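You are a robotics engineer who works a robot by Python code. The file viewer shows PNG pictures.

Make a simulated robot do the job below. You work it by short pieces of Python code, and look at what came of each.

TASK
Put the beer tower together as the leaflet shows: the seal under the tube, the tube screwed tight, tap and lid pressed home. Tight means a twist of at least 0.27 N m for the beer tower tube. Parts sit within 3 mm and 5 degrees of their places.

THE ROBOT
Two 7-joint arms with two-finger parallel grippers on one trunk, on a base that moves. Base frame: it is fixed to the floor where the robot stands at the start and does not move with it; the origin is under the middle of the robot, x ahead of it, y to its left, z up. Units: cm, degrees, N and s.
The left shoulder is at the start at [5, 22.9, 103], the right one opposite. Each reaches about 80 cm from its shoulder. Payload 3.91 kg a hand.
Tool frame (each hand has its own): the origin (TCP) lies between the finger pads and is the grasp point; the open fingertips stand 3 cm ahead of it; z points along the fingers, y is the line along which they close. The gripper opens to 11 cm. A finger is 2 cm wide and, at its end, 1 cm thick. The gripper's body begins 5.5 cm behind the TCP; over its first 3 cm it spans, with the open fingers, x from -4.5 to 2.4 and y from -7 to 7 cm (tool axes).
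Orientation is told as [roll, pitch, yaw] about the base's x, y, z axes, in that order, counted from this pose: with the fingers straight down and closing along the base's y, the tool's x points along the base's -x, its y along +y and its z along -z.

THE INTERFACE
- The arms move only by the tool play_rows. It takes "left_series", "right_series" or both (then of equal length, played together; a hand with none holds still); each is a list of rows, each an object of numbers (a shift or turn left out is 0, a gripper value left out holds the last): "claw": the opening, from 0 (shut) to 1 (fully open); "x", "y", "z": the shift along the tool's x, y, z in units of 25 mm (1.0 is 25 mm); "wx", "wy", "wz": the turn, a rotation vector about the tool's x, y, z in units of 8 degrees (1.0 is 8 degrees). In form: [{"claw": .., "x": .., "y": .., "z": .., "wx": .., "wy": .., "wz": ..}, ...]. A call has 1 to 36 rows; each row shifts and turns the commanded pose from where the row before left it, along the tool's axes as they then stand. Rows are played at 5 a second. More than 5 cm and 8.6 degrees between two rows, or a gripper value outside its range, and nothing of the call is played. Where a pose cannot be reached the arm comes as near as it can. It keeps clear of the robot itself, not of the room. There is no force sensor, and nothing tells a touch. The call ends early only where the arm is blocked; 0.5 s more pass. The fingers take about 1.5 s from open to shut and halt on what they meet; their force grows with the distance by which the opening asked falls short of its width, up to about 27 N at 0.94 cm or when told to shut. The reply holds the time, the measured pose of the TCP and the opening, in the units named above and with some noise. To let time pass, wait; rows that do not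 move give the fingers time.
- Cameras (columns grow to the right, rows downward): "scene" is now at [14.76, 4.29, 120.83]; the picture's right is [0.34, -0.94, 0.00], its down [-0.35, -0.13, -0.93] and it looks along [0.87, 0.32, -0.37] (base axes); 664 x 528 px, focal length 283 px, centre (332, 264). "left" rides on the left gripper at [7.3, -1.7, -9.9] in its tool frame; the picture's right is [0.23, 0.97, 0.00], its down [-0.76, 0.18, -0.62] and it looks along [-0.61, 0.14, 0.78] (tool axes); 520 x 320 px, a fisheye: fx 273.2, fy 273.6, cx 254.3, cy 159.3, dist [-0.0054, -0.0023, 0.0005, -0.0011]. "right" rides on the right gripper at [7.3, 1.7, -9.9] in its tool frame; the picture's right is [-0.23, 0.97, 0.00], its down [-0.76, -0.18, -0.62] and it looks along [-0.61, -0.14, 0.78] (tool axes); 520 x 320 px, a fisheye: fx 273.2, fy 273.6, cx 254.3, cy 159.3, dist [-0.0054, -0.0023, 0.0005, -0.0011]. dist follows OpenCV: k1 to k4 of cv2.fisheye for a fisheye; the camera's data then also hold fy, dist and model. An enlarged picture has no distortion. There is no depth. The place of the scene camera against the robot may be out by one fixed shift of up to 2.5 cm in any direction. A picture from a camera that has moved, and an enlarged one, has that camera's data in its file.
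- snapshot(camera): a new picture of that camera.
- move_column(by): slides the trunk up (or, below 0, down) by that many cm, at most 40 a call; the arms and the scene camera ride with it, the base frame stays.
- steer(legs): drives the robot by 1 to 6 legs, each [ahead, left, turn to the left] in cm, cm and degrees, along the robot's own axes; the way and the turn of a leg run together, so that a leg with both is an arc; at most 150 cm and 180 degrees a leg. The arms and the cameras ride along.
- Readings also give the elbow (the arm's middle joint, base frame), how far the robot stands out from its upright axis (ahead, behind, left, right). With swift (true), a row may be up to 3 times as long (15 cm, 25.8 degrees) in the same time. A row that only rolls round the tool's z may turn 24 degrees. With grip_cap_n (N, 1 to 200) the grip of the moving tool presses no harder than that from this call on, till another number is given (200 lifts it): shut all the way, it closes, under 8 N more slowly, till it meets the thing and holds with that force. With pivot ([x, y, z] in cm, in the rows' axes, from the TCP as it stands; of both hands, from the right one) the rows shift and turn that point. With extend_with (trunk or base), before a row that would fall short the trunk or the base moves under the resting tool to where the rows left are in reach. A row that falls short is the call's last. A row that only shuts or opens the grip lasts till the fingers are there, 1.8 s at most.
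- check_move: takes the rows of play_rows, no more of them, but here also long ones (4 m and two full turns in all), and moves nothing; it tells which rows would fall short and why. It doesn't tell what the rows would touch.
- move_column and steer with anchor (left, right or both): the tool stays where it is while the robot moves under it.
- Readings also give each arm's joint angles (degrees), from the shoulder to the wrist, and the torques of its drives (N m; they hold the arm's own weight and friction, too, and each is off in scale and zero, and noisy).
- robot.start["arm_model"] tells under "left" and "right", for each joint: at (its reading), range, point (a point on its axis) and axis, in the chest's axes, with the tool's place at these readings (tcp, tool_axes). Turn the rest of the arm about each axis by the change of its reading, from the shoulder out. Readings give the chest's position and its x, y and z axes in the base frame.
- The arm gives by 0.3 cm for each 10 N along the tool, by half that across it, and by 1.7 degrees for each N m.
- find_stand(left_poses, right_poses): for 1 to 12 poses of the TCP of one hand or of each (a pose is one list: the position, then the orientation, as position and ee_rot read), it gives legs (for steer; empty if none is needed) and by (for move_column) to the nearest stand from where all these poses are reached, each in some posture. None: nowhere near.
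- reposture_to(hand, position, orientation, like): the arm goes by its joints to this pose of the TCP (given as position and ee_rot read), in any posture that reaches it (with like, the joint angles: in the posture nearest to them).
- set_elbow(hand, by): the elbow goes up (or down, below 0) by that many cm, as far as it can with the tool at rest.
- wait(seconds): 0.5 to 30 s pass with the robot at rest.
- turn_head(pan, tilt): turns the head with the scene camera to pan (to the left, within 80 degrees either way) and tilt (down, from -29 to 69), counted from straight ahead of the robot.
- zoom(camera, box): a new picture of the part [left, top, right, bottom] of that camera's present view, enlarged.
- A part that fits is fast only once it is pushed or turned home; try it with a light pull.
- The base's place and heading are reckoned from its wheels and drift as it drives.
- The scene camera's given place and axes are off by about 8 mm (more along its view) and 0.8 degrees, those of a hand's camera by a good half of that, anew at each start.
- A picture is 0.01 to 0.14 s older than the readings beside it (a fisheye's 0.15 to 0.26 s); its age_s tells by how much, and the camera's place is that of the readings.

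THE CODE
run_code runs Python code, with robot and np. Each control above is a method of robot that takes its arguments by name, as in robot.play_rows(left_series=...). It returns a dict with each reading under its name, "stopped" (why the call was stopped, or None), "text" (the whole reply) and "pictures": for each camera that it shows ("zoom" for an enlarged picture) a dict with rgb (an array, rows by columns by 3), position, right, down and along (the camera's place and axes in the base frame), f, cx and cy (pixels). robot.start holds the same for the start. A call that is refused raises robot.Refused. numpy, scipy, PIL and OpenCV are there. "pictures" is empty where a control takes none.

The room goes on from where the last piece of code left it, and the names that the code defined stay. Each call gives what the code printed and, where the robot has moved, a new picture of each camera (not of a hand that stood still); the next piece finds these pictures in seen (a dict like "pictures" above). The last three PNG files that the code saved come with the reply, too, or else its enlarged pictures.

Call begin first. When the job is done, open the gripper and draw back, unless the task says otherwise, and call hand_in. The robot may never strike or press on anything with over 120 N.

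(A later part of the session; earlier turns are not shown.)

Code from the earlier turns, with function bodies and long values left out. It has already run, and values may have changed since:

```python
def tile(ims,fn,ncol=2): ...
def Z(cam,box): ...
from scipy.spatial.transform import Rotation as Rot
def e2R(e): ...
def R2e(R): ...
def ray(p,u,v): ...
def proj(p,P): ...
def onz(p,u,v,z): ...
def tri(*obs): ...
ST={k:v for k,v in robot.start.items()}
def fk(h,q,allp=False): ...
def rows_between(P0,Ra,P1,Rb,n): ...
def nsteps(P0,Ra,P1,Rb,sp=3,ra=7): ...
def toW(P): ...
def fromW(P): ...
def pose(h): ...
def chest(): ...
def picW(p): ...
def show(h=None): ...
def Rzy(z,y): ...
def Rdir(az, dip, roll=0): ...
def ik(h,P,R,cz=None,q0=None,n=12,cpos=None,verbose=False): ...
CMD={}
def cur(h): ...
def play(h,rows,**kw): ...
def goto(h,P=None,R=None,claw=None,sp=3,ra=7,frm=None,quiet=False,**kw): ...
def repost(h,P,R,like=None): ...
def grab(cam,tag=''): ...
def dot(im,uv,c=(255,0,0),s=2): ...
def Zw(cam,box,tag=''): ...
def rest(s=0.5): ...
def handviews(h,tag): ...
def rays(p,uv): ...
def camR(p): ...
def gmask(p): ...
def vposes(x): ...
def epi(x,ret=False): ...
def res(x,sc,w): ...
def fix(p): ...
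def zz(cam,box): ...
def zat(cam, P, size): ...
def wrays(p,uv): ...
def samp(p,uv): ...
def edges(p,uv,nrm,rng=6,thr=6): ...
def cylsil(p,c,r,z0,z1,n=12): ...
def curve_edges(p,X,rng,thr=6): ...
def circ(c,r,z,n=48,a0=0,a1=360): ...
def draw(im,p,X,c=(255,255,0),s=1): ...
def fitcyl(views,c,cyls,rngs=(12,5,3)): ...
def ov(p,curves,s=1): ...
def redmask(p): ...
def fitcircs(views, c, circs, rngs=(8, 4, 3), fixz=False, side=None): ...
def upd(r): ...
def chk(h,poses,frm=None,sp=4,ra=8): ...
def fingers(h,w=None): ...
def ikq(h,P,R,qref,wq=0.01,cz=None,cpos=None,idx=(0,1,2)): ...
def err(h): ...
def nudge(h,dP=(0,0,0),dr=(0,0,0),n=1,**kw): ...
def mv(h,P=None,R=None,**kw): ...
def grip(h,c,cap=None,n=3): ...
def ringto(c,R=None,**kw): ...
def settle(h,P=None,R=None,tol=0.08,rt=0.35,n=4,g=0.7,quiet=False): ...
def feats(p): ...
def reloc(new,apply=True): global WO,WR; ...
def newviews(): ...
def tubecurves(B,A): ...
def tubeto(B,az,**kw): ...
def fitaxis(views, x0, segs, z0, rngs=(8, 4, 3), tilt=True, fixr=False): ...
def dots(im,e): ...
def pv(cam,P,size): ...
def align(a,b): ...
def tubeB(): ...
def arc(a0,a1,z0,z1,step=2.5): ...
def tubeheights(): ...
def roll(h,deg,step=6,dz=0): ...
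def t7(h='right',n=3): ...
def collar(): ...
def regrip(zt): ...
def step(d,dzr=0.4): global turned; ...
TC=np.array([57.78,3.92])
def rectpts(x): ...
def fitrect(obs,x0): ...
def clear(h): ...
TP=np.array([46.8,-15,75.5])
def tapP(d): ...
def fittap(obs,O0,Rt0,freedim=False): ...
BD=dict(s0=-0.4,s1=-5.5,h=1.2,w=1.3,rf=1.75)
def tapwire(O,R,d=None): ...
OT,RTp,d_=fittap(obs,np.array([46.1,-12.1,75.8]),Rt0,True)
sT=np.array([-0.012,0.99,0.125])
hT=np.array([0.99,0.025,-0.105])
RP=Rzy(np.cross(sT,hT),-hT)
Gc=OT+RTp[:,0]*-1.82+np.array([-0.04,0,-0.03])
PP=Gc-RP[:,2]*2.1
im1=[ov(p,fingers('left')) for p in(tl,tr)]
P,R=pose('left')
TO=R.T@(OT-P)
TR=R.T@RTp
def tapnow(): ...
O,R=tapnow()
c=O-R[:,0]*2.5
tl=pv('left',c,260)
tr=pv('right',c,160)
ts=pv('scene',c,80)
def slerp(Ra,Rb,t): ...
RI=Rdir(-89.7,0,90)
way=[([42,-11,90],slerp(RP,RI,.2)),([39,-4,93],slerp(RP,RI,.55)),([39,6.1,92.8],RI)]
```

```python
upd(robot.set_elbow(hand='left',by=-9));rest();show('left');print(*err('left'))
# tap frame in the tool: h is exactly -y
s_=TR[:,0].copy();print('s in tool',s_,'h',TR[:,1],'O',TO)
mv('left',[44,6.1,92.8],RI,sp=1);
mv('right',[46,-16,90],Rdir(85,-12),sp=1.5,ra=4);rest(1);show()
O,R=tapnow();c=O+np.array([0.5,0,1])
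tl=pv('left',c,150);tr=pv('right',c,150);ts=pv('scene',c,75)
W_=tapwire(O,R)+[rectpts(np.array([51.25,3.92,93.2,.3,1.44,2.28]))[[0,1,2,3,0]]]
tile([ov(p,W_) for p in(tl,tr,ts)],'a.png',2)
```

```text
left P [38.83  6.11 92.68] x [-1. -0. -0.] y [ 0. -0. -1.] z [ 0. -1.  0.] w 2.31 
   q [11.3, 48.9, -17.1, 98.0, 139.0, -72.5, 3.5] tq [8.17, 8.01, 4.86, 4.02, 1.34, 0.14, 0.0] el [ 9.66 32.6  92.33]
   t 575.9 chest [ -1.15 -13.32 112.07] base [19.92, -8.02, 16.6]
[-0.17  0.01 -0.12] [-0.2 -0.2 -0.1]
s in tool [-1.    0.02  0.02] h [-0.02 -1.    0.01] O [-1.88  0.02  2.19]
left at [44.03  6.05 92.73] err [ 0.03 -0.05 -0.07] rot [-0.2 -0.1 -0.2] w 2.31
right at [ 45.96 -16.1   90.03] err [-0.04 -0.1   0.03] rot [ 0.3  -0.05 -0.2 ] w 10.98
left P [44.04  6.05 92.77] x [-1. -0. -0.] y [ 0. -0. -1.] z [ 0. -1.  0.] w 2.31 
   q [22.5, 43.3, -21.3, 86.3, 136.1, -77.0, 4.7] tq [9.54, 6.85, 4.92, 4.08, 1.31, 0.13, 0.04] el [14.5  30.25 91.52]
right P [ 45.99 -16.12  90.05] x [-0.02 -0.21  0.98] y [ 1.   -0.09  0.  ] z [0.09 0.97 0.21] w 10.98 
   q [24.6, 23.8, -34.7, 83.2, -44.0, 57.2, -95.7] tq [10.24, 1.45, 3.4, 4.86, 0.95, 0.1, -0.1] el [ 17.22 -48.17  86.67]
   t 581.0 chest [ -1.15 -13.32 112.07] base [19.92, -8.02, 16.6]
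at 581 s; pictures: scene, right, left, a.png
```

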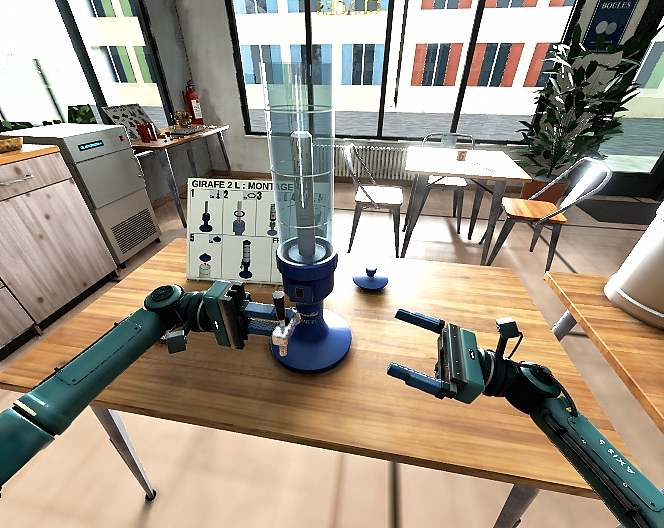

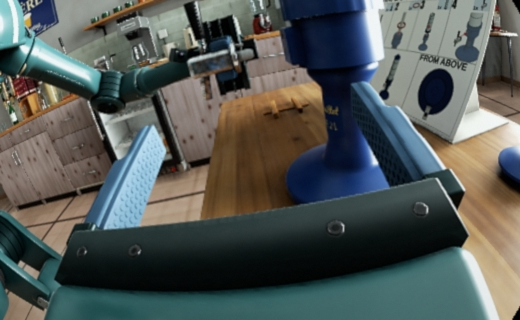

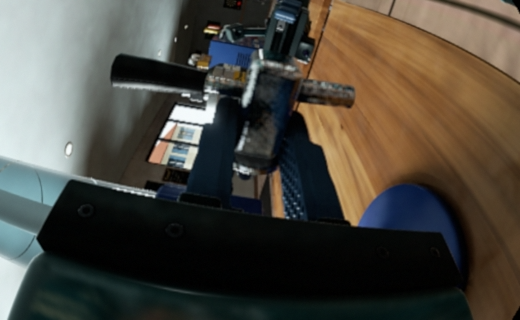

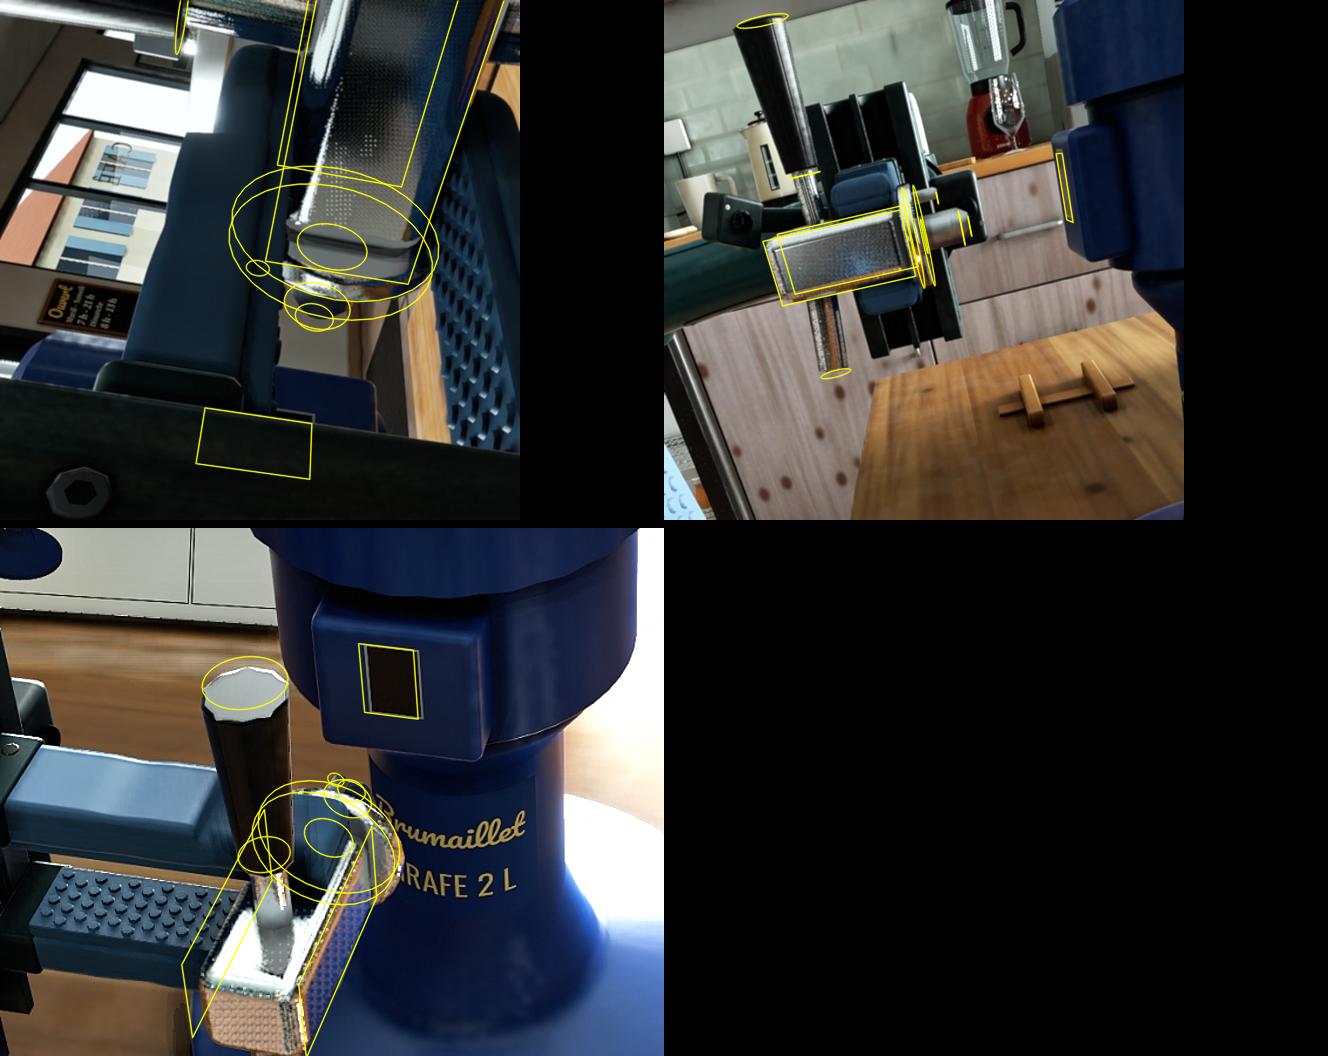

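```python
BD.update(w=1.12)
mv('left',[46.5,6.05,92.8],RI,sp=0.6);rest(1)
O,R=tapnow();c=np.array([49.5,3.9,93.])
side=pv('right',c,90);sideT=(O,R);side2=pv('right',c+[-3,0,2],150)
chk('right',[([44,-16,108],Rdir(55,30)),([42,0,108],Rdir(45,50))])
mv('right',[44,-16,108],Rdir(55,30),sp=2,ra=4);r=mv('right',[42,0,108],Rdir(45,50),sp=1.5,ra=4);rest(1);show()
O,R=tapnow()
tl=pv('left',c,100);tr=pv('right',c+[-2,0,0],110);ts=pv('scene',c,55)
W_=tapwire(O,R)+[rectpts(np.array([51.25,3.92,93.2,.3,1.44,2.28]))[[0,1,2,3,0]]]
tile([p['rgb'] for p in(tl,tr,ts,side)],'a.png',2)
tile([ov(p,W_) for p in(tl,tr,ts,side)],'b.png',2)
```

```text
left at [46.51  6.1  92.6 ] err [ 0.01  0.05 -0.2 ] rot [-0.2 -0.1 -0.1] w 2.31
every row is in reach
right at [ 43.96 -15.97 107.87] err [-0.04  0.03 -0.13] rot [ 0.25  0.01 -0.04] w 10.98
right at [ 42.03  -0.07 107.98] err [ 0.03 -0.07 -0.02] rot [-0.05 -0.05  0.14] w 10.98
left P [46.49  6.08 92.55] x [-1. -0. -0.] y [ 0. -0. -1.] z [ 0. -1.  0.] w 2.31 
   q [27.8, 40.4, -23.0, 80.0, 134.7, -79.4, 4.8] tq [10.59, 6.26, 4.91, 4.07, 1.32, 0.13, 0.03] el [16.51 29.19 91.43]
right P [ 42.03  -0.09 107.99] x [0.54 0.54 0.64] y [ 0.71 -0.71  0.  ] z [ 0.46  0.46 -0.76] w 10.98 
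   q [93.2, 6.2, -73.6, 101.6, -114.3, 79.9, 50.1] tq [12.4, 0.54, 6.38, -0.54, -0.46, -0.37, -0.09] el [ 34.64 -37.6  114.43]
   t 590.0 chest [ -1.28 -13.38 111.8 ] base [19.92, -8.02, 16.6]
at 590 s; pictures: scene, right, left, a.png, b.png
```

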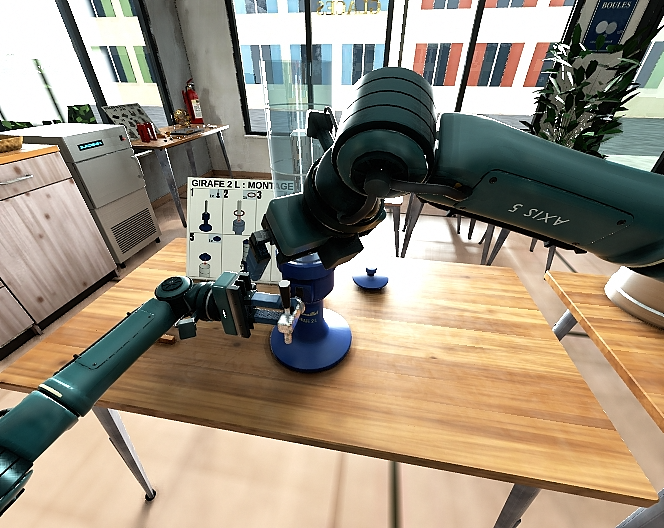

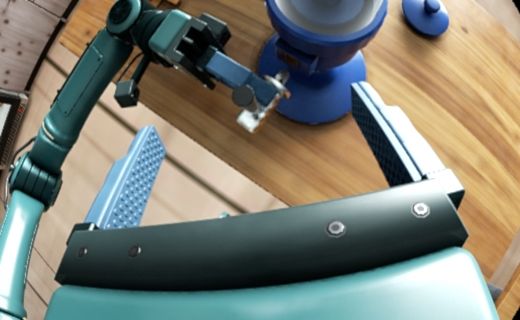

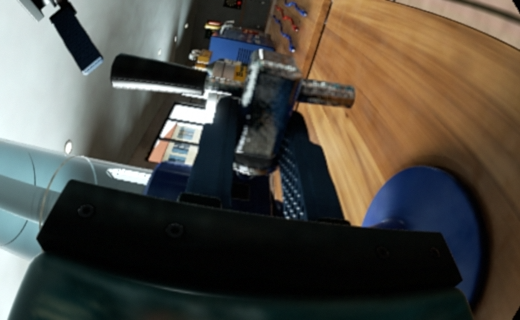

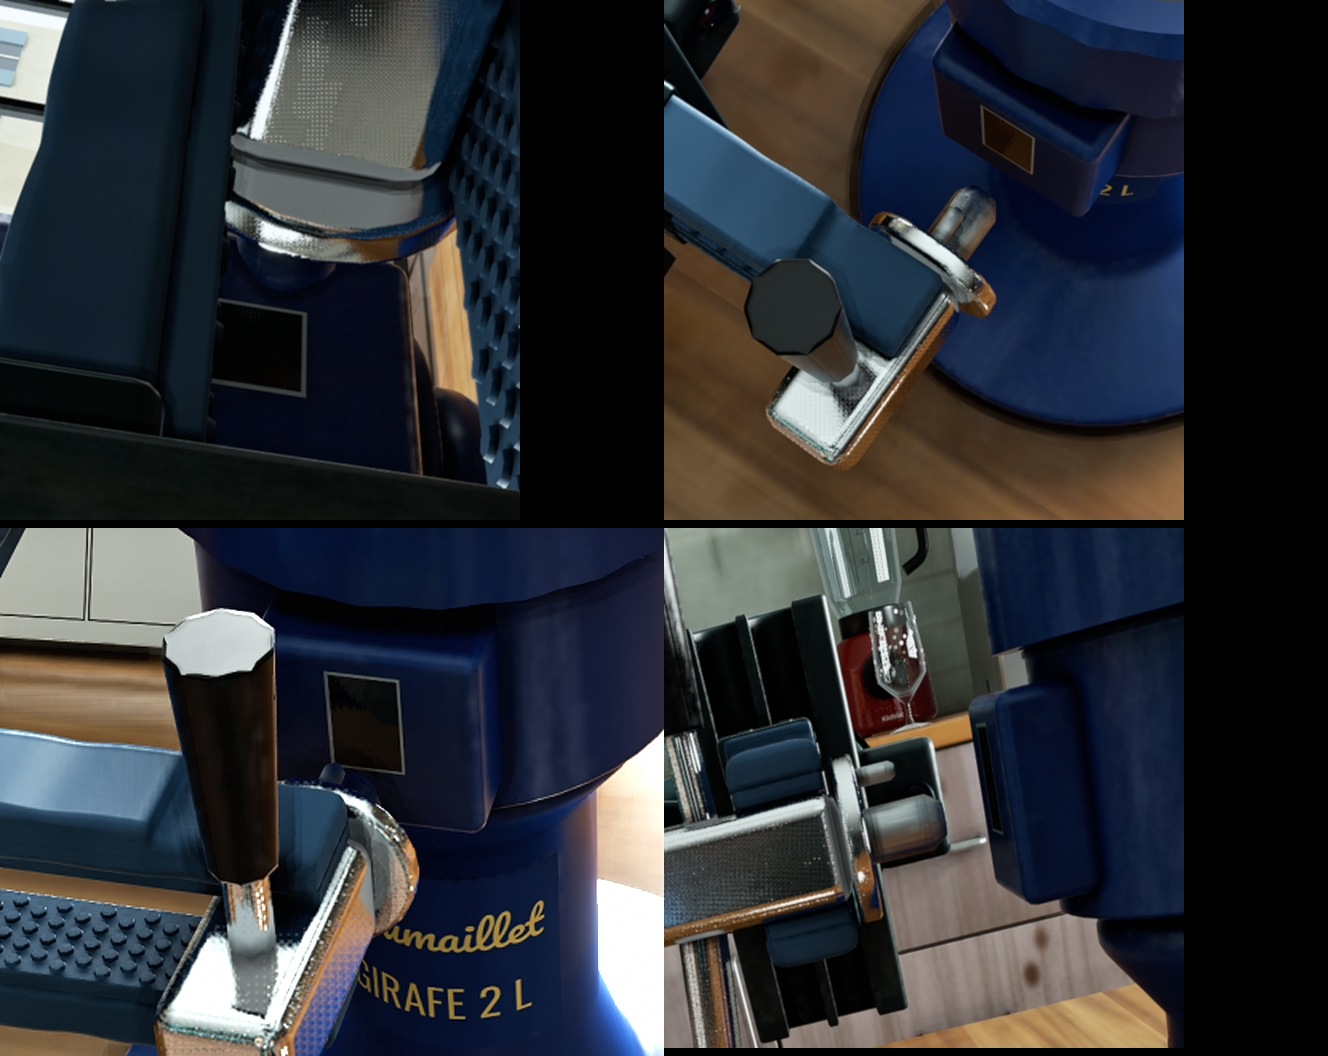

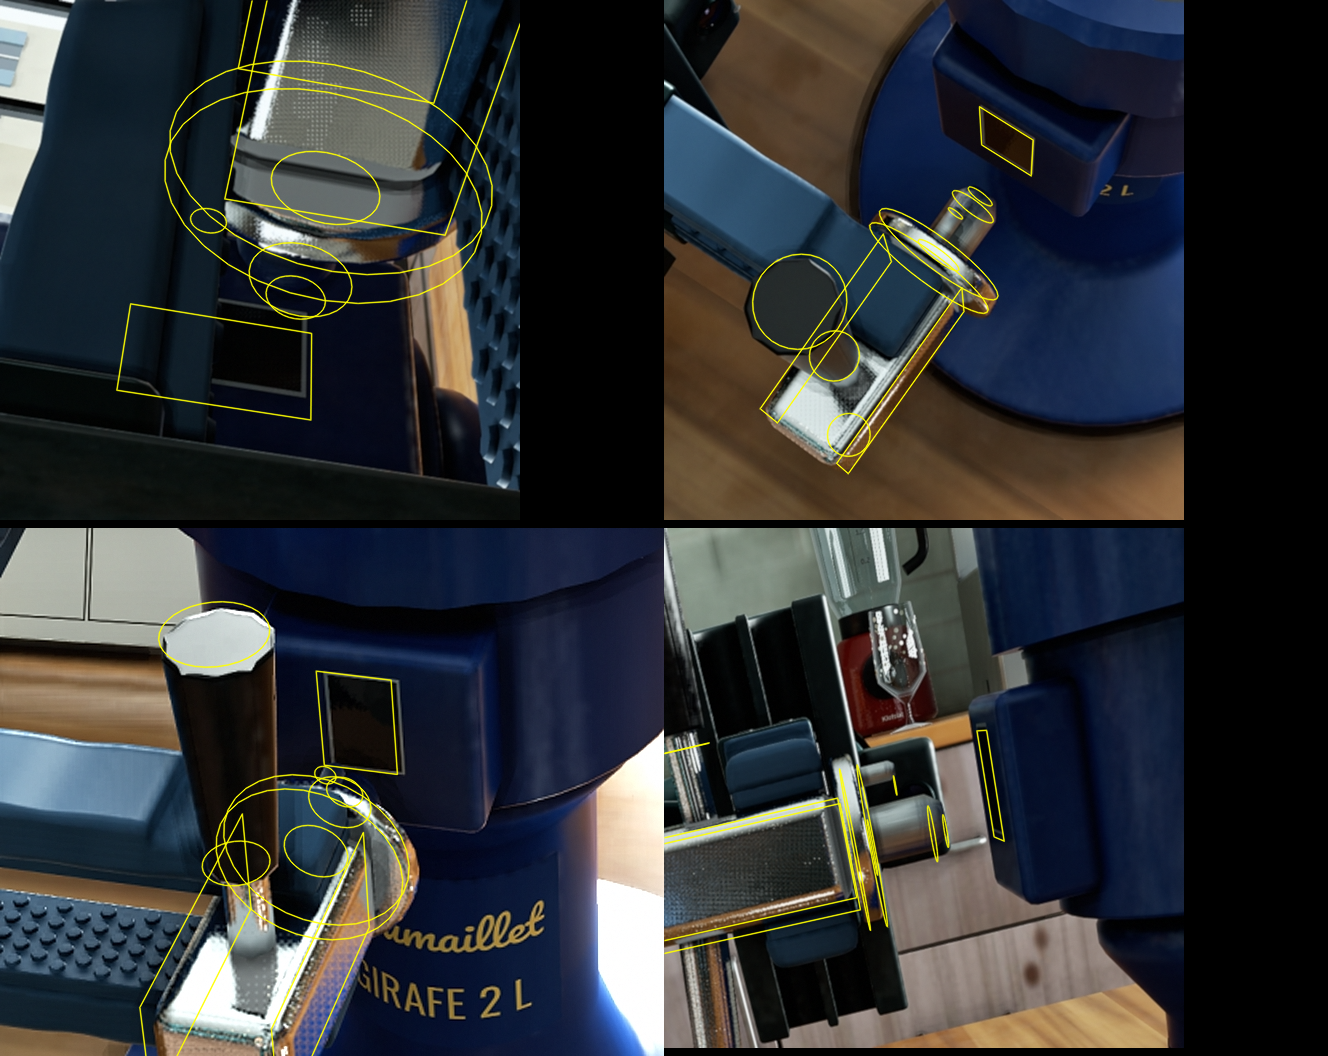

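```python
TIP=TO+TR[:,0]*1.7+np.array([0,0,0.05])
RI=Rdir(-88.3,0,90)
nS=np.array([np.cos(np.radians(.3)),np.sin(np.radians(.3)),0]);S0=np.array([51.25,3.92,92.78])
def tipnow():
    P,R=pose('left');return P+R@TIP
def tipto(d,**kw): return mv('left',S0+nS*d-RI@TIP,RI,quiet=True,**kw)
tipto(-0.5,sp=0.3,ra=1);settle('left',tol=0.06,g=0.5,n=6);print(tipnow()-S0)
tr0=pv('right',[50.5,3.9,93],70);ts0=pv('scene',[50.5,3.9,93],44)
O,R=tapnow();W_=tapwire(O,R)[2:6]+[rectpts(np.array([51.25,3.92,93.2,.3,1.44,2.28]))[[0,1,2,3,0]]]
tile([tr0['rgb'],ts0['rgb'],ov(tr0,W_),ov(ts0,W_)],'a.png',2);print(ST['left_joint torques'])
```

```text
left settled 6 [47.11  6.08 92.89] err [ 0.   -0.01  0.05] rot [ 0.01 -0.2   0.1 ] w 2.31
[-0.5  -0.01  0.06]
[10.71, 5.93, 4.86, 4.14, 1.3, 0.17, 0.04]
at 599 s; pictures: scene, left, a.png
```

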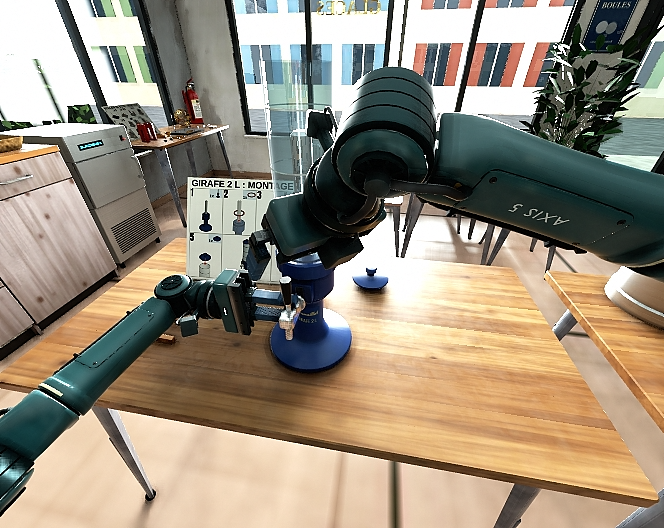

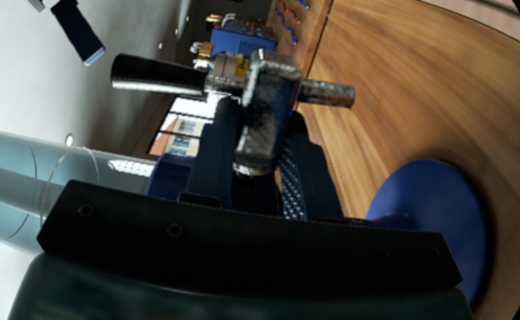

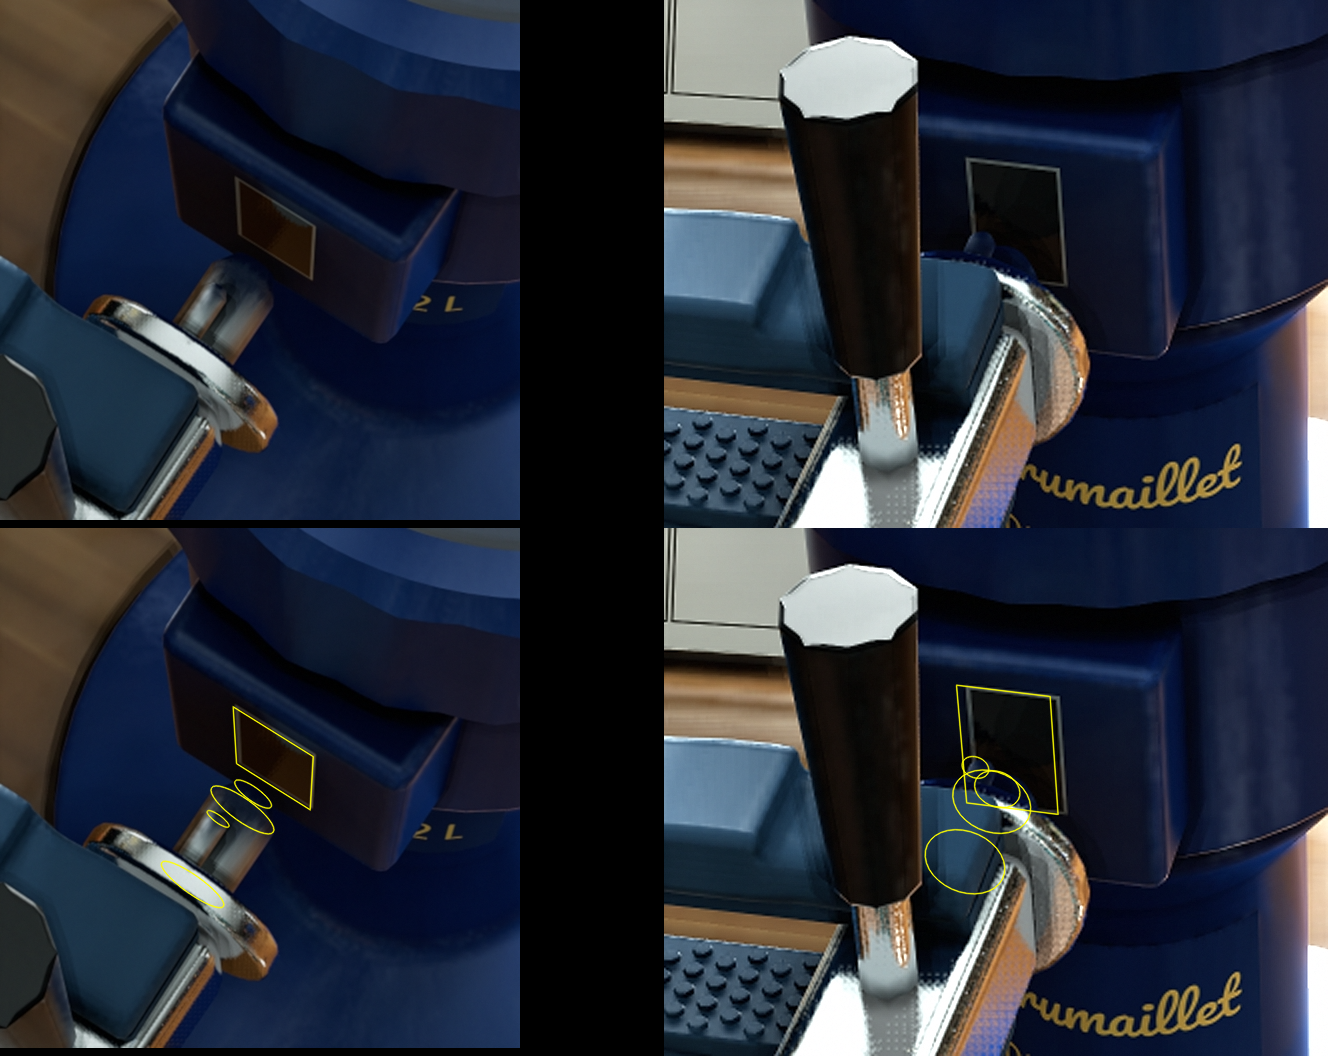

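```python
def jac(h):
    q=np.array(ST[h+'_joint angles'],float);c,cR=chest();P,R=fk(h,q);Jm=np.zeros((6,7))
    for i in range(7):
        d=q.copy();d[i]+=.01;P2,R2=fk(h,d);k=np.radians(.01)
        Jm[:3,i]=cR@(P2-P)/100/k;Jm[3:,i]=cR@Rot.from_matrix(R2@R.T).as_rotvec()/k
    return Jm
def force(h,t0):
    dt=np.array(ST[h+'_joint torques'])-t0;w=np.array([1/.8,1/.8,1/.5,1/.4,1/.12,1/.12,1/.05])
    return np.linalg.lstsq((jac(h)[:3].T)*w[:,None],dt*w,rcond=None)[0]
t0L=np.array(ST['left_joint torques'])
for d in np.arange(-0.25,1.6,0.25):
    tipto(d);rest(0.6);F=force('left',t0L);e=tipnow()-S0
    print('%.2f'%d,e,'F',F,'rot',err('left')[1])
    if F[0]>4 or d-e[0]>0.25: break
tr1=pv('right',[50.5,3.9,93],70);ts1=pv('scene',[50.5,3.9,93],44)
O,R=tapnow();W_=[rectpts(np.array([51.25,3.92,93.2,.3,1.44,2.28]))[[0,1,2,3,0]]]
tile([tr1['rgb'],ts1['rgb'],ov(tr1,W_),ov(ts1,W_)],'a.png',2)
```

```text
-0.25 [-0.2   0.03  0.05] F [-0.09  0.13 -0.06] rot [ 0.01 -0.2   0.1 ]
0.00 [ 0.09  0.08 -0.06] F [-0.11  0.31  0.02] rot [ 0.01 -0.2   0.1 ]
0.25 [0.25 0.06 0.06] F [-0.17  0.39  0.17] rot [ 0.01 -0.2   0.1 ]
0.50 [ 0.57  0.09 -0.03] F [-0.11  0.31  0.01] rot [ 0.01 -0.2   0.1 ]
0.75 [0.69 0.07 0.08] F [-0.13  0.13 -0.03] rot [ 0.01 -0.3   0.1 ]
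1.00 [ 0.96  0.03 -0.02] F [-0.2   0.95 -0.  ] rot [-0.19 -0.21  0.  ]
1.25 [ 1.06  0.06 -0.01] F [0.11 0.94 0.48] rot [ 0.  -0.1  0.1]
1.50 [ 1.44  0.05 -0.08] F [0.   1.2  0.64] rot [ 0.01 -0.2  -0.1 ]
at 608 s; pictures: scene, left, a.png
```

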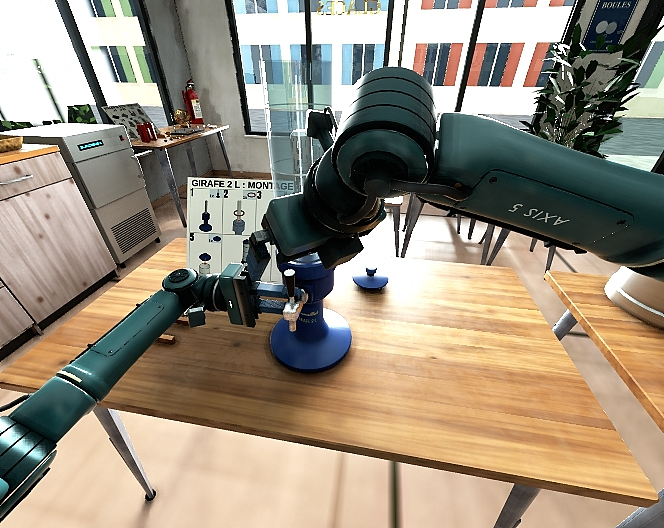

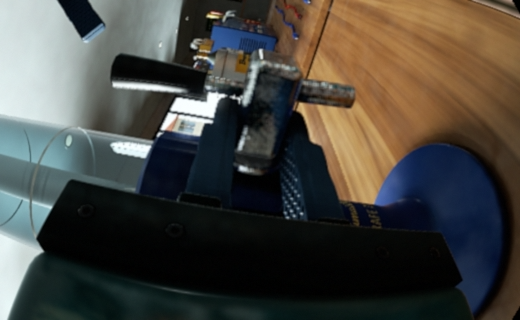

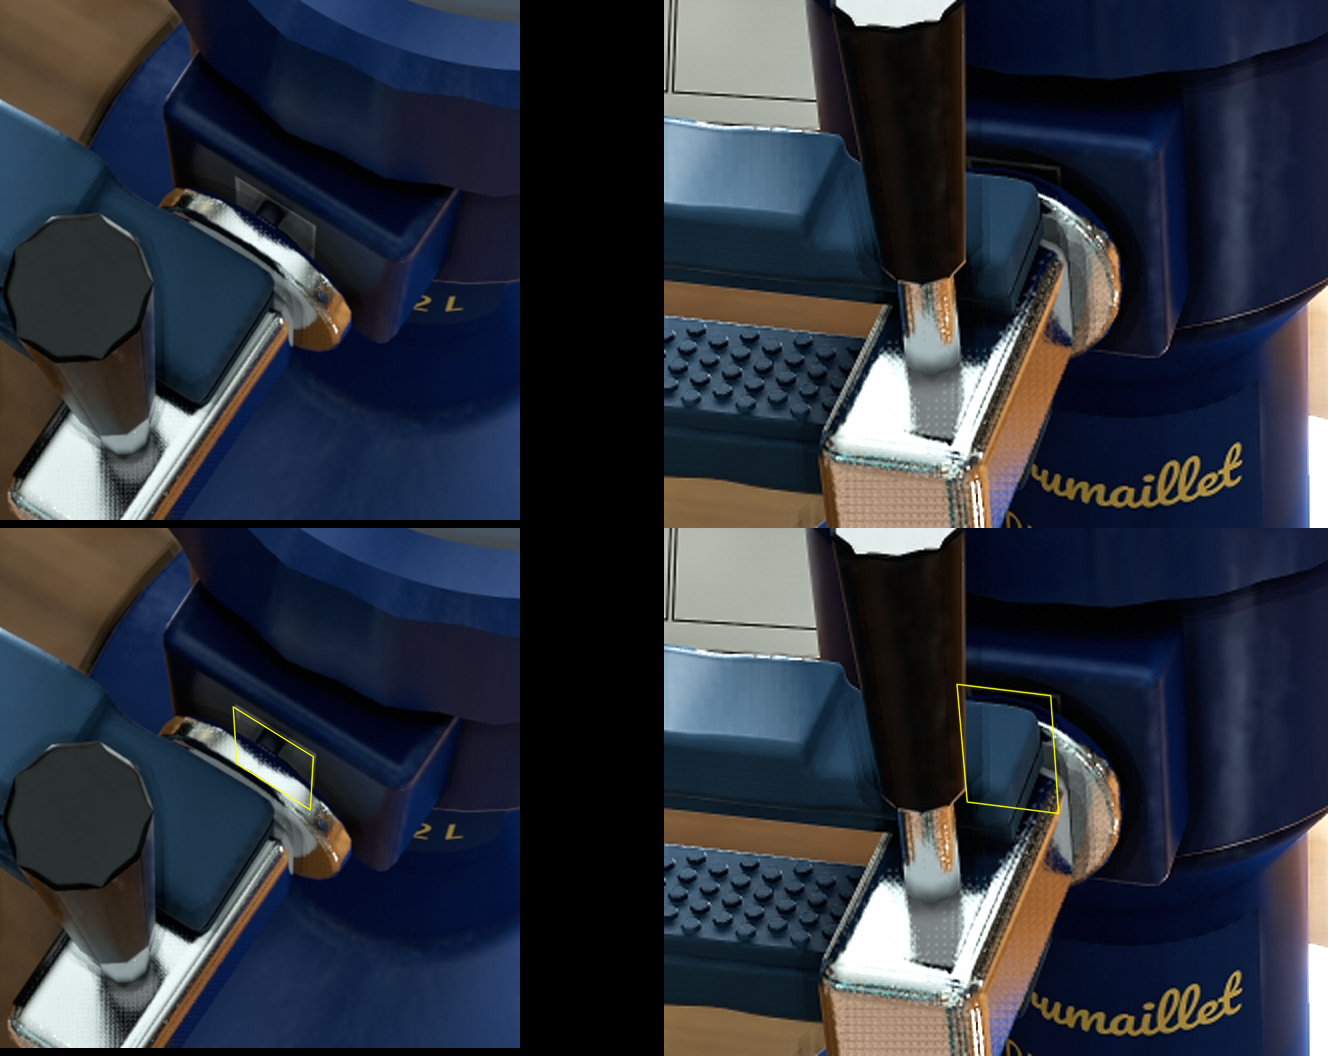

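```python
RH=Rdir(62,0);PH=np.r_[TC,83.6]-RH[:,2]*1.2
way=[([43,-17,107],Rdir(55,30)),([47,-17,90],Rdir(60,5)),(PH-RH[:,2]*11,RH)]
chk('right',way+[(PH,RH)])
for P_,R_ in way:
    r=mv('right',P_,R_,sp=1.5,ra=3);print(ST['right_joint angles'],tipnow()-S0)
    if r['extra']: break
settle('right',n=1);show()
sd=pv('right',[51,3.9,92.8],100);nk=zz('right',[130,0,390,260])
prof=[circ(TC,2.98,81),circ(TC,2.98,86.5)]
tile([sd['rgb'],ov(nk,prof+fingers('right'))],'a.png',2)
```

```text
every row is in reach
right at [ 42.93 -17.2  106.99] err [-0.07 -0.2  -0.01] rot [ 0.08 -0.06  0.  ] w 10.98
[75.8, 48.4, -64.8, 127.8, -113.7, 51.9, 27.8] [ 1.43  0.06 -0.06]
right at [ 46.97 -17.05  89.9 ] err [-0.03 -0.05 -0.1 ] rot [ 0.16  0.07 -0.3 ] w 10.98
[47.9, 47.3, -76.5, 107.0, -133.9, -4.4, 11.8] [ 1.44  0.07 -0.06]
right at [51.96 -6.92 83.56] err [-0.1  -0.07 -0.04] rot [-0.04 -0.2  -0.1 ] w 10.98
[50.3, 23.3, -84.2, 77.3, -138.6, -17.9, 13.6] [ 1.44  0.07 -0.05]
right settled 1 [52.17 -6.84 83.53] err [ 0.11  0.01 -0.07] rot [-0.06 -0.19 -0.2 ] w 10.98
left P [49.05  6.15 92.77] x [-1.   -0.03 -0.  ] y [ 0. -0. -1.] z [ 0.03 -1.    0.  ] w 2.31 
   q [32.0, 37.8, -23.9, 74.0, 133.1, -80.4, 4.4] tq [11.31, 6.39, 4.99, 3.96, 1.25, 0.14, 0.05] el [18.4  28.26 91.76]
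right P [52.17 -6.84 83.53] x [-0.  0.  1.] y [ 0.88 -0.47  0.  ] z [0.47 0.88 0.  ] w 10.98 
   q [50.6, 23.2, -84.4, 77.0, -138.6, -18.1, 13.9] tq [12.35, -0.7, 5.44, 3.25, 0.14, -0.87, -0.1] el [ 26.33 -46.72  93.6 ]
   t 618.5 chest [ -1.37 -13.41 111.96] base [19.92, -8.02, 16.6]
at 618 s; pictures: scene, right, a.png
```

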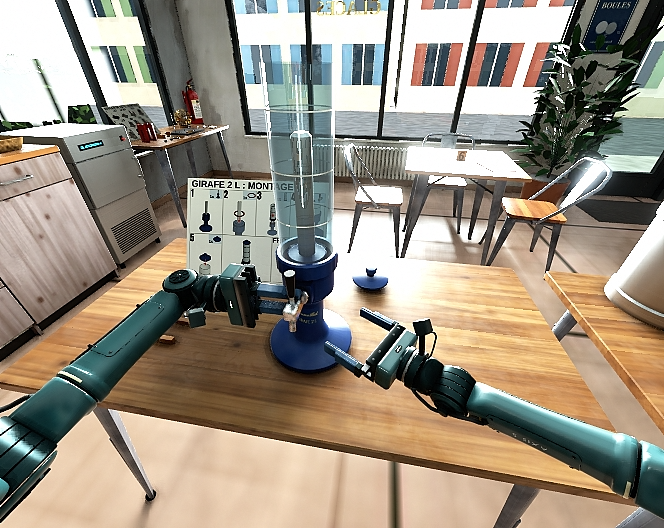

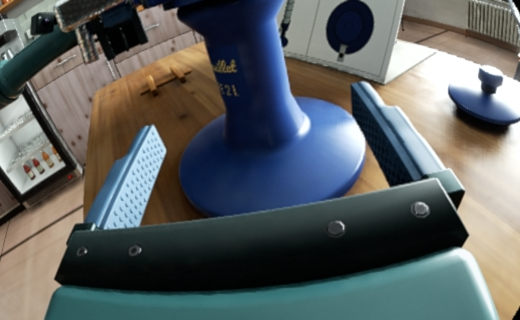

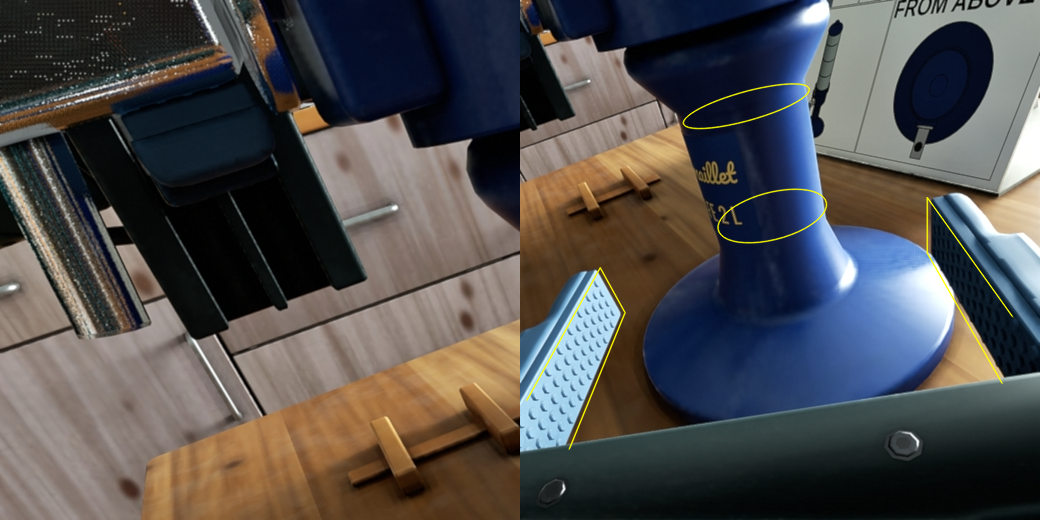

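```python
mv('right',PH,claw=0.8,sp=1.0);settle('right',n=3,g=0.5)
grip('right',0,cap=6);grip('right',0,cap=200);rest()
print(*err('right'),tipnow()-S0,force('left',t0L))
t0R=np.array(ST['right_joint torques']);pR0=pose('right')[0]
ts2=pv('scene',[50.5,3.9,93],44)
for d in np.arange(1.65,2.9,0.15):
    tipto(d);rest(0.6);F=force('left',t0L);e=tipnow()-S0
    print('%.2f'%d,e,'F',F,'rot',err('left')[1],'| R',pose('right')[0]-pR0,force('right',t0R),err('right')[1])
    if F[0]>14: break
ts3=pv('scene',[50.5,3.9,93],44)
tile([ts2['rgb'],ts3['rgb']],'a.png',2)
```

```text
right at [57.44  2.88 83.72] err [0.23 0.02 0.12] rot [ 0.01 -0.1  -0.2 ] w 8.81
right settled 2 [57.18  2.88 83.64] err [-0.04  0.02  0.04] rot [-0.03 -0.1  -0.1 ] w 8.81
right width 5.99
right width 5.99
[-0.03  0.18 -0.13] [ 0.09 -0.04  0.  ] [ 1.43  0.07 -0.05] [-0.2   0.97  0.33]
1.65 [ 1.56 -0.04  0.06] F [ 0.06  0.97 -0.18] rot [-0.19 -0.31  0.  ] | R [-0.   -0.01  0.  ] [ 3.07  2.99 -0.66] [ 0.19 -0.05  0.3 ]
1.80 [ 1.81  0.06 -0.03] F [-0.23  1.09  0.16] rot [ 0.01 -0.2   0.1 ] | R [-0.01 -0.03  0.01] [-2.01 -1.93  0.54] [-0.09  0.03  0.6 ]
1.95 [ 1.83  0.04 -0.03] F [ 5.09 -0.04 -0.85] rot [-0.1 -0.  -0.1] | R [ 0.02 -0.04  0.02] [-2.26 -1.47  0.88] [ 0.18 -0.08  0.4 ]
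2.10 [ 1.92 -0.03  0.  ] F [ 7.    0.06 -0.86] rot [-0.1 -0.  -0.2] | R [-0.06 -0.09  0.06] [ 0.55  2.49 -0.39] [0.  0.  0.2]
2.25 [ 1.94 -0.01  0.01] F [10.36  0.02 -1.4 ] rot [-0.1 -0.1 -0.4] | R [-0.03 -0.08  0.06] [-3.44 -0.61  0.64] [ 0.09 -0.03  0.2 ]
2.40 [2.07 0.04 0.12] F [13.23 -2.08 -0.44] rot [-0.11  0.2  -0.5 ] | R [-0.   -0.08  0.09] [-4.05 -0.27  0.23] [0.16 0.12 0.1 ]
2.55 [ 2.09  0.12 -0.02] F [16.96 -2.26 -2.71] rot [-0.2  0.1 -0.7] | R [ 0.08 -0.06  0.27] [-5.84 -1.28  0.51] [0.17 0.25 0.1 ]
at 636 s; pictures: scene, right, left, a.png
```

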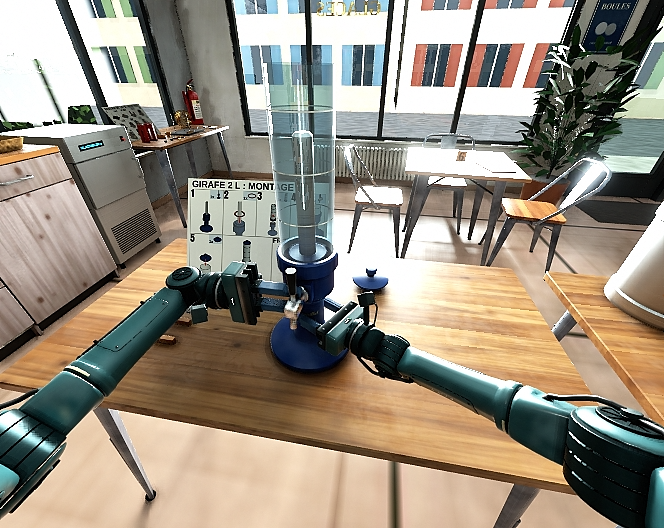

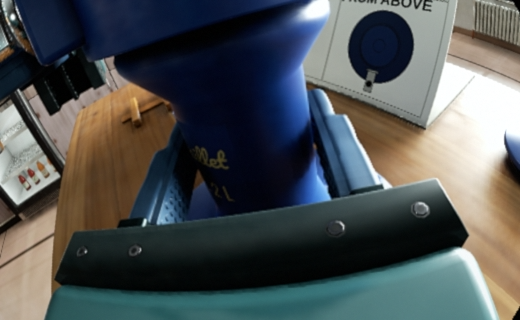

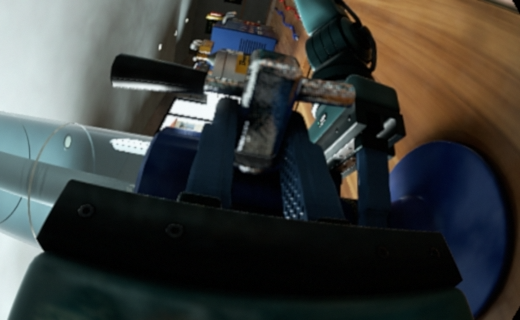

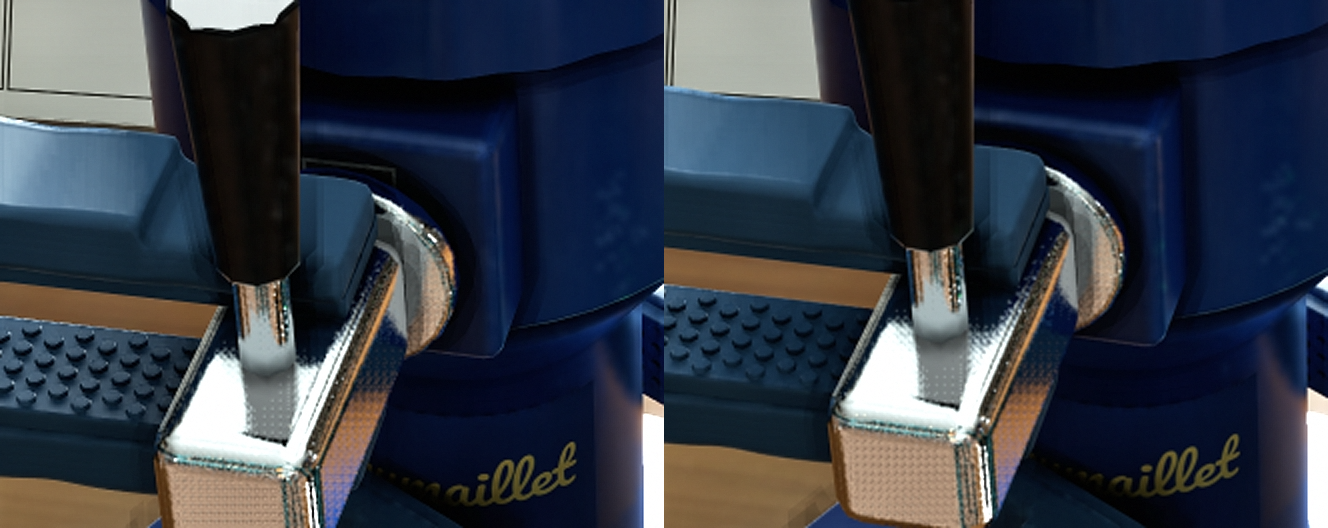

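```python
z0=zz('right',[0,0,110,110])
for d in(2.3,2.05,1.85,1.7,1.55,1.45):
    tipto(d);rest(0.6);F=force('left',t0L);e=tipnow()-S0
    print('%.2f'%d,e,'F',F,'rot',err('left')[1],'| R',pose('right')[0]-pR0)
    if d==1.85: z1=zz('right',[0,0,110,110]);ts4=pv('scene',[50.5,3.9,93],44)
    if F[0]<-5: break
z2=zz('right',[0,0,110,110]);ts5=pv('scene',[50.5,3.9,93],44)
def br(im,g=0.6): return (255*(im/255.)**g).astype(np.uint8)
tile([br(z1['rgb']),br(z2['rgb']),br(ts4['rgb']),br(ts5['rgb'])],'a.png',2)
```

```text
2.30 [1.97 0.06 0.08] F [13.08 -2.43 -0.84] rot [-0.1 -0.1 -0.5] | R [ 0.04 -0.07  0.23]
2.05 [1.95 0.05 0.07] F [ 4.49 -0.8   0.01] rot [-0.09 -0.2  -0.5 ] | R [ 0.03 -0.09  0.22]
1.85 [1.95 0.05 0.06] F [-2.74 -0.08  0.08] rot [-0.1 -0.1 -0.4] | R [ 0.03 -0.09  0.22]
1.70 [1.96 0.01 0.  ] F [-5.45  0.64  0.18] rot [-0.1 -0.1  0.1] | R [ 0.03 -0.09  0.22]
at 640 s; pictures: scene, right, a.png
```

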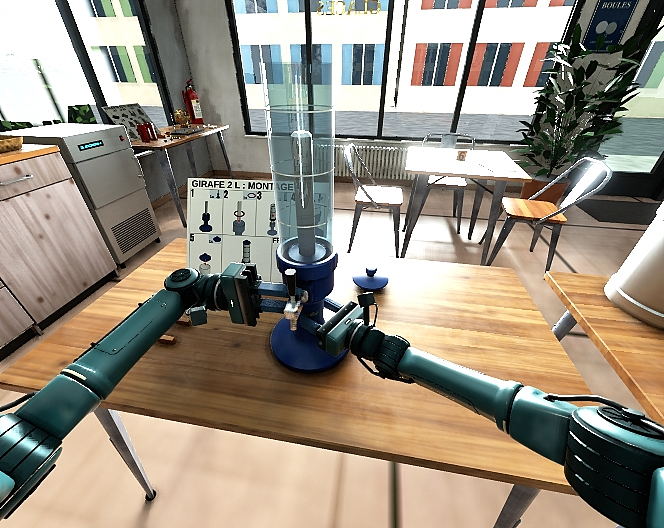

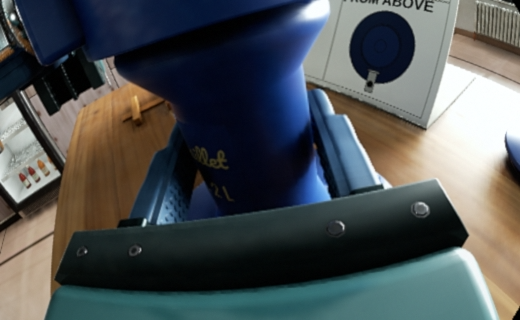

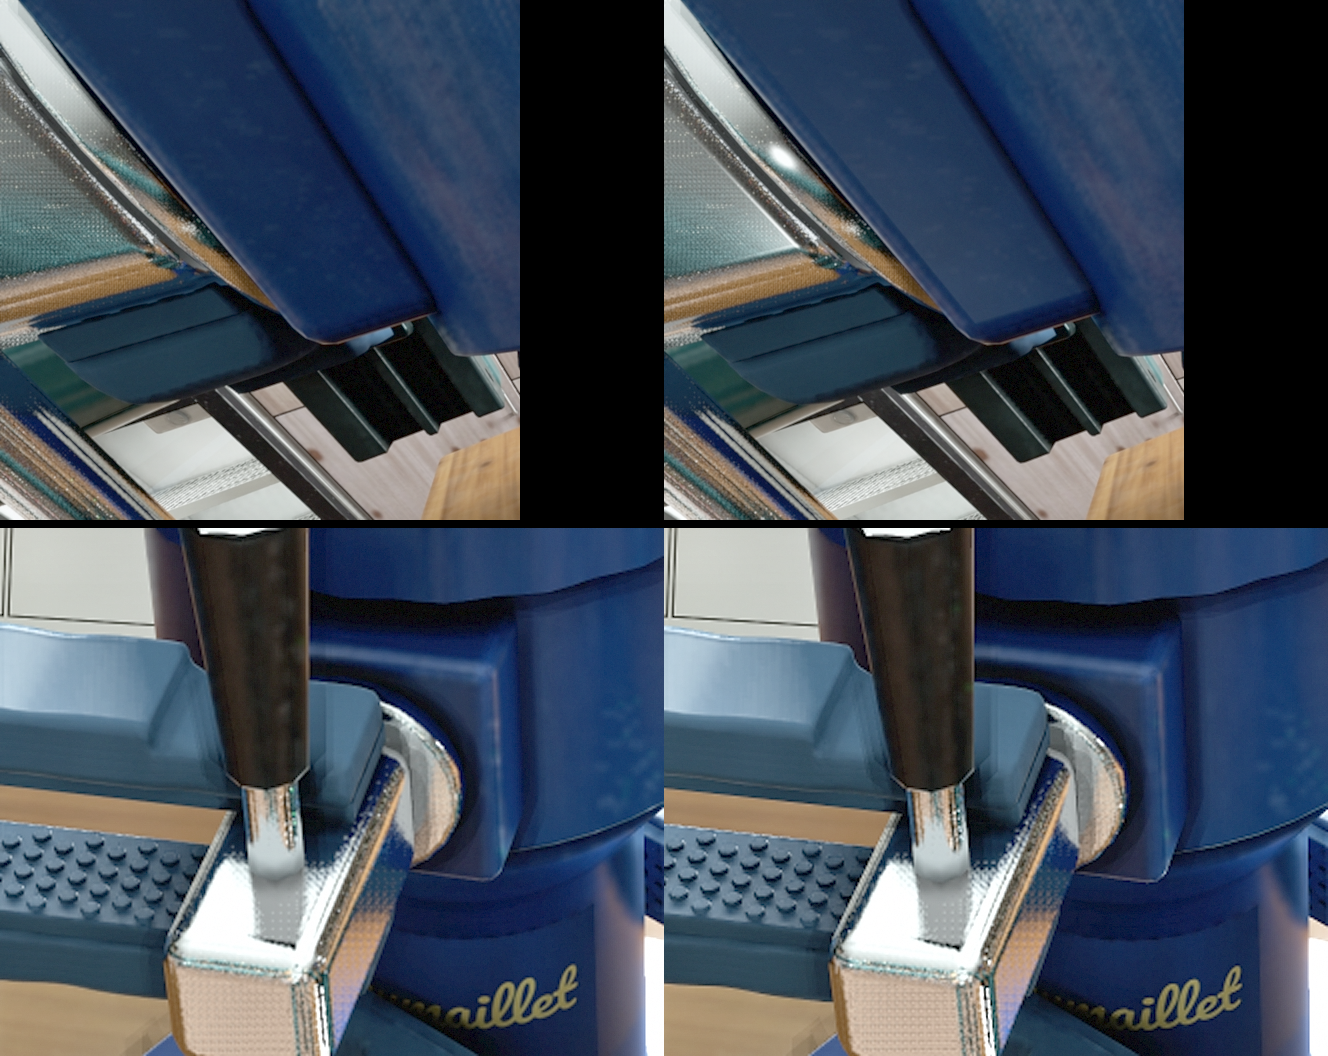

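```python
tipto(1.93);rest();print(force('left',t0L))
grip('left',0.34);rest()
P0,R0_=CMD['left'];mv('left',P0-R0_[:,2]*6,sp=0.7);mv('left',P0-R0_[:,2]*14+[-4,0,2],sp=1.5)
grip('right',0.8)
mv('right',PH-RH[:,2]*13+[0,0,0.5],sp=1.2)
mv('right',[51.5,-15,88],Rdir(82,-14),claw=1,sp=1.5,ra=3);rest(1);show()
sd=pv('right',[50.5,3.9,92.8],50);sd2=pv('right',[49,3.9,93.5],140);ts6=pv('scene',[50,3.9,94],60)
print(sd['position'])
a=pv('scene',[*TC,90],110);rr=pv('right',[*TC,90],150)
xh,Eh=fitaxis([a,rr],TC,[(5.17,91,94.5),(2.98,81,86)],95,tilt=False,rngs=(6,4,3))
tile([br(sd['rgb'],.7),sd2['rgb'],ts6['rgb']],'a.png',2)
```

```text
[ 0.29 -0.78  3.25]
left width 3.73
left at [49.25 12.21 92.85] err [-0.11  0.11  0.01] rot [-0.1 -0.1  0.1] w 3.73
left at [45.21 20.19 94.87] err [0.09 0.1  0.03] rot [-0.1 -0.1  0.1] w 3.73
right width 8.79
right at [51.1  -8.49 84.24] err [-0.02  0.13  0.14] rot [ 0.   0.  -0.3] w 8.79
right at [ 51.42 -14.97  87.85] err [-0.08  0.03 -0.15] rot [-0.32 -0.1  -0.21] w 10.97
left P [45.24 20.16 94.86] x [-1.   -0.03 -0.  ] y [ 0. -0. -1.] z [ 0.03 -1.    0.  ] w 3.73 
   q [28.9, 50.2, -16.3, 65.8, 141.6, -97.0, 1.1] tq [9.5, 9.4, 4.54, 3.31, 1.08, 0.04, 0.03] el [15.25 33.06 95.33]
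right P [ 51.41 -14.95  87.85] x [-0.04 -0.24  0.97] y [ 0.99 -0.14  0.  ] z [0.14 0.96 0.24] w 10.97 
   q [64.8, 27.9, -104.3, 65.1, -146.2, -59.1, 37.7] tq [13.81, 0.7, 5.23, 0.96, 0.58, -0.69, -0.1] el [ 29.53 -49.17  99.77]
   t 654.7 chest [ -1.15 -13.39 112.19] base [19.92, -8.02, 16.6]
[ 51.59 -26.33  92.83]
axis [57.68  3.82] lean deg [ 0. -0.] r [5.17 2.98] n 98 med 0.01
at 655 s; pictures: scene, right, left, a.png
```

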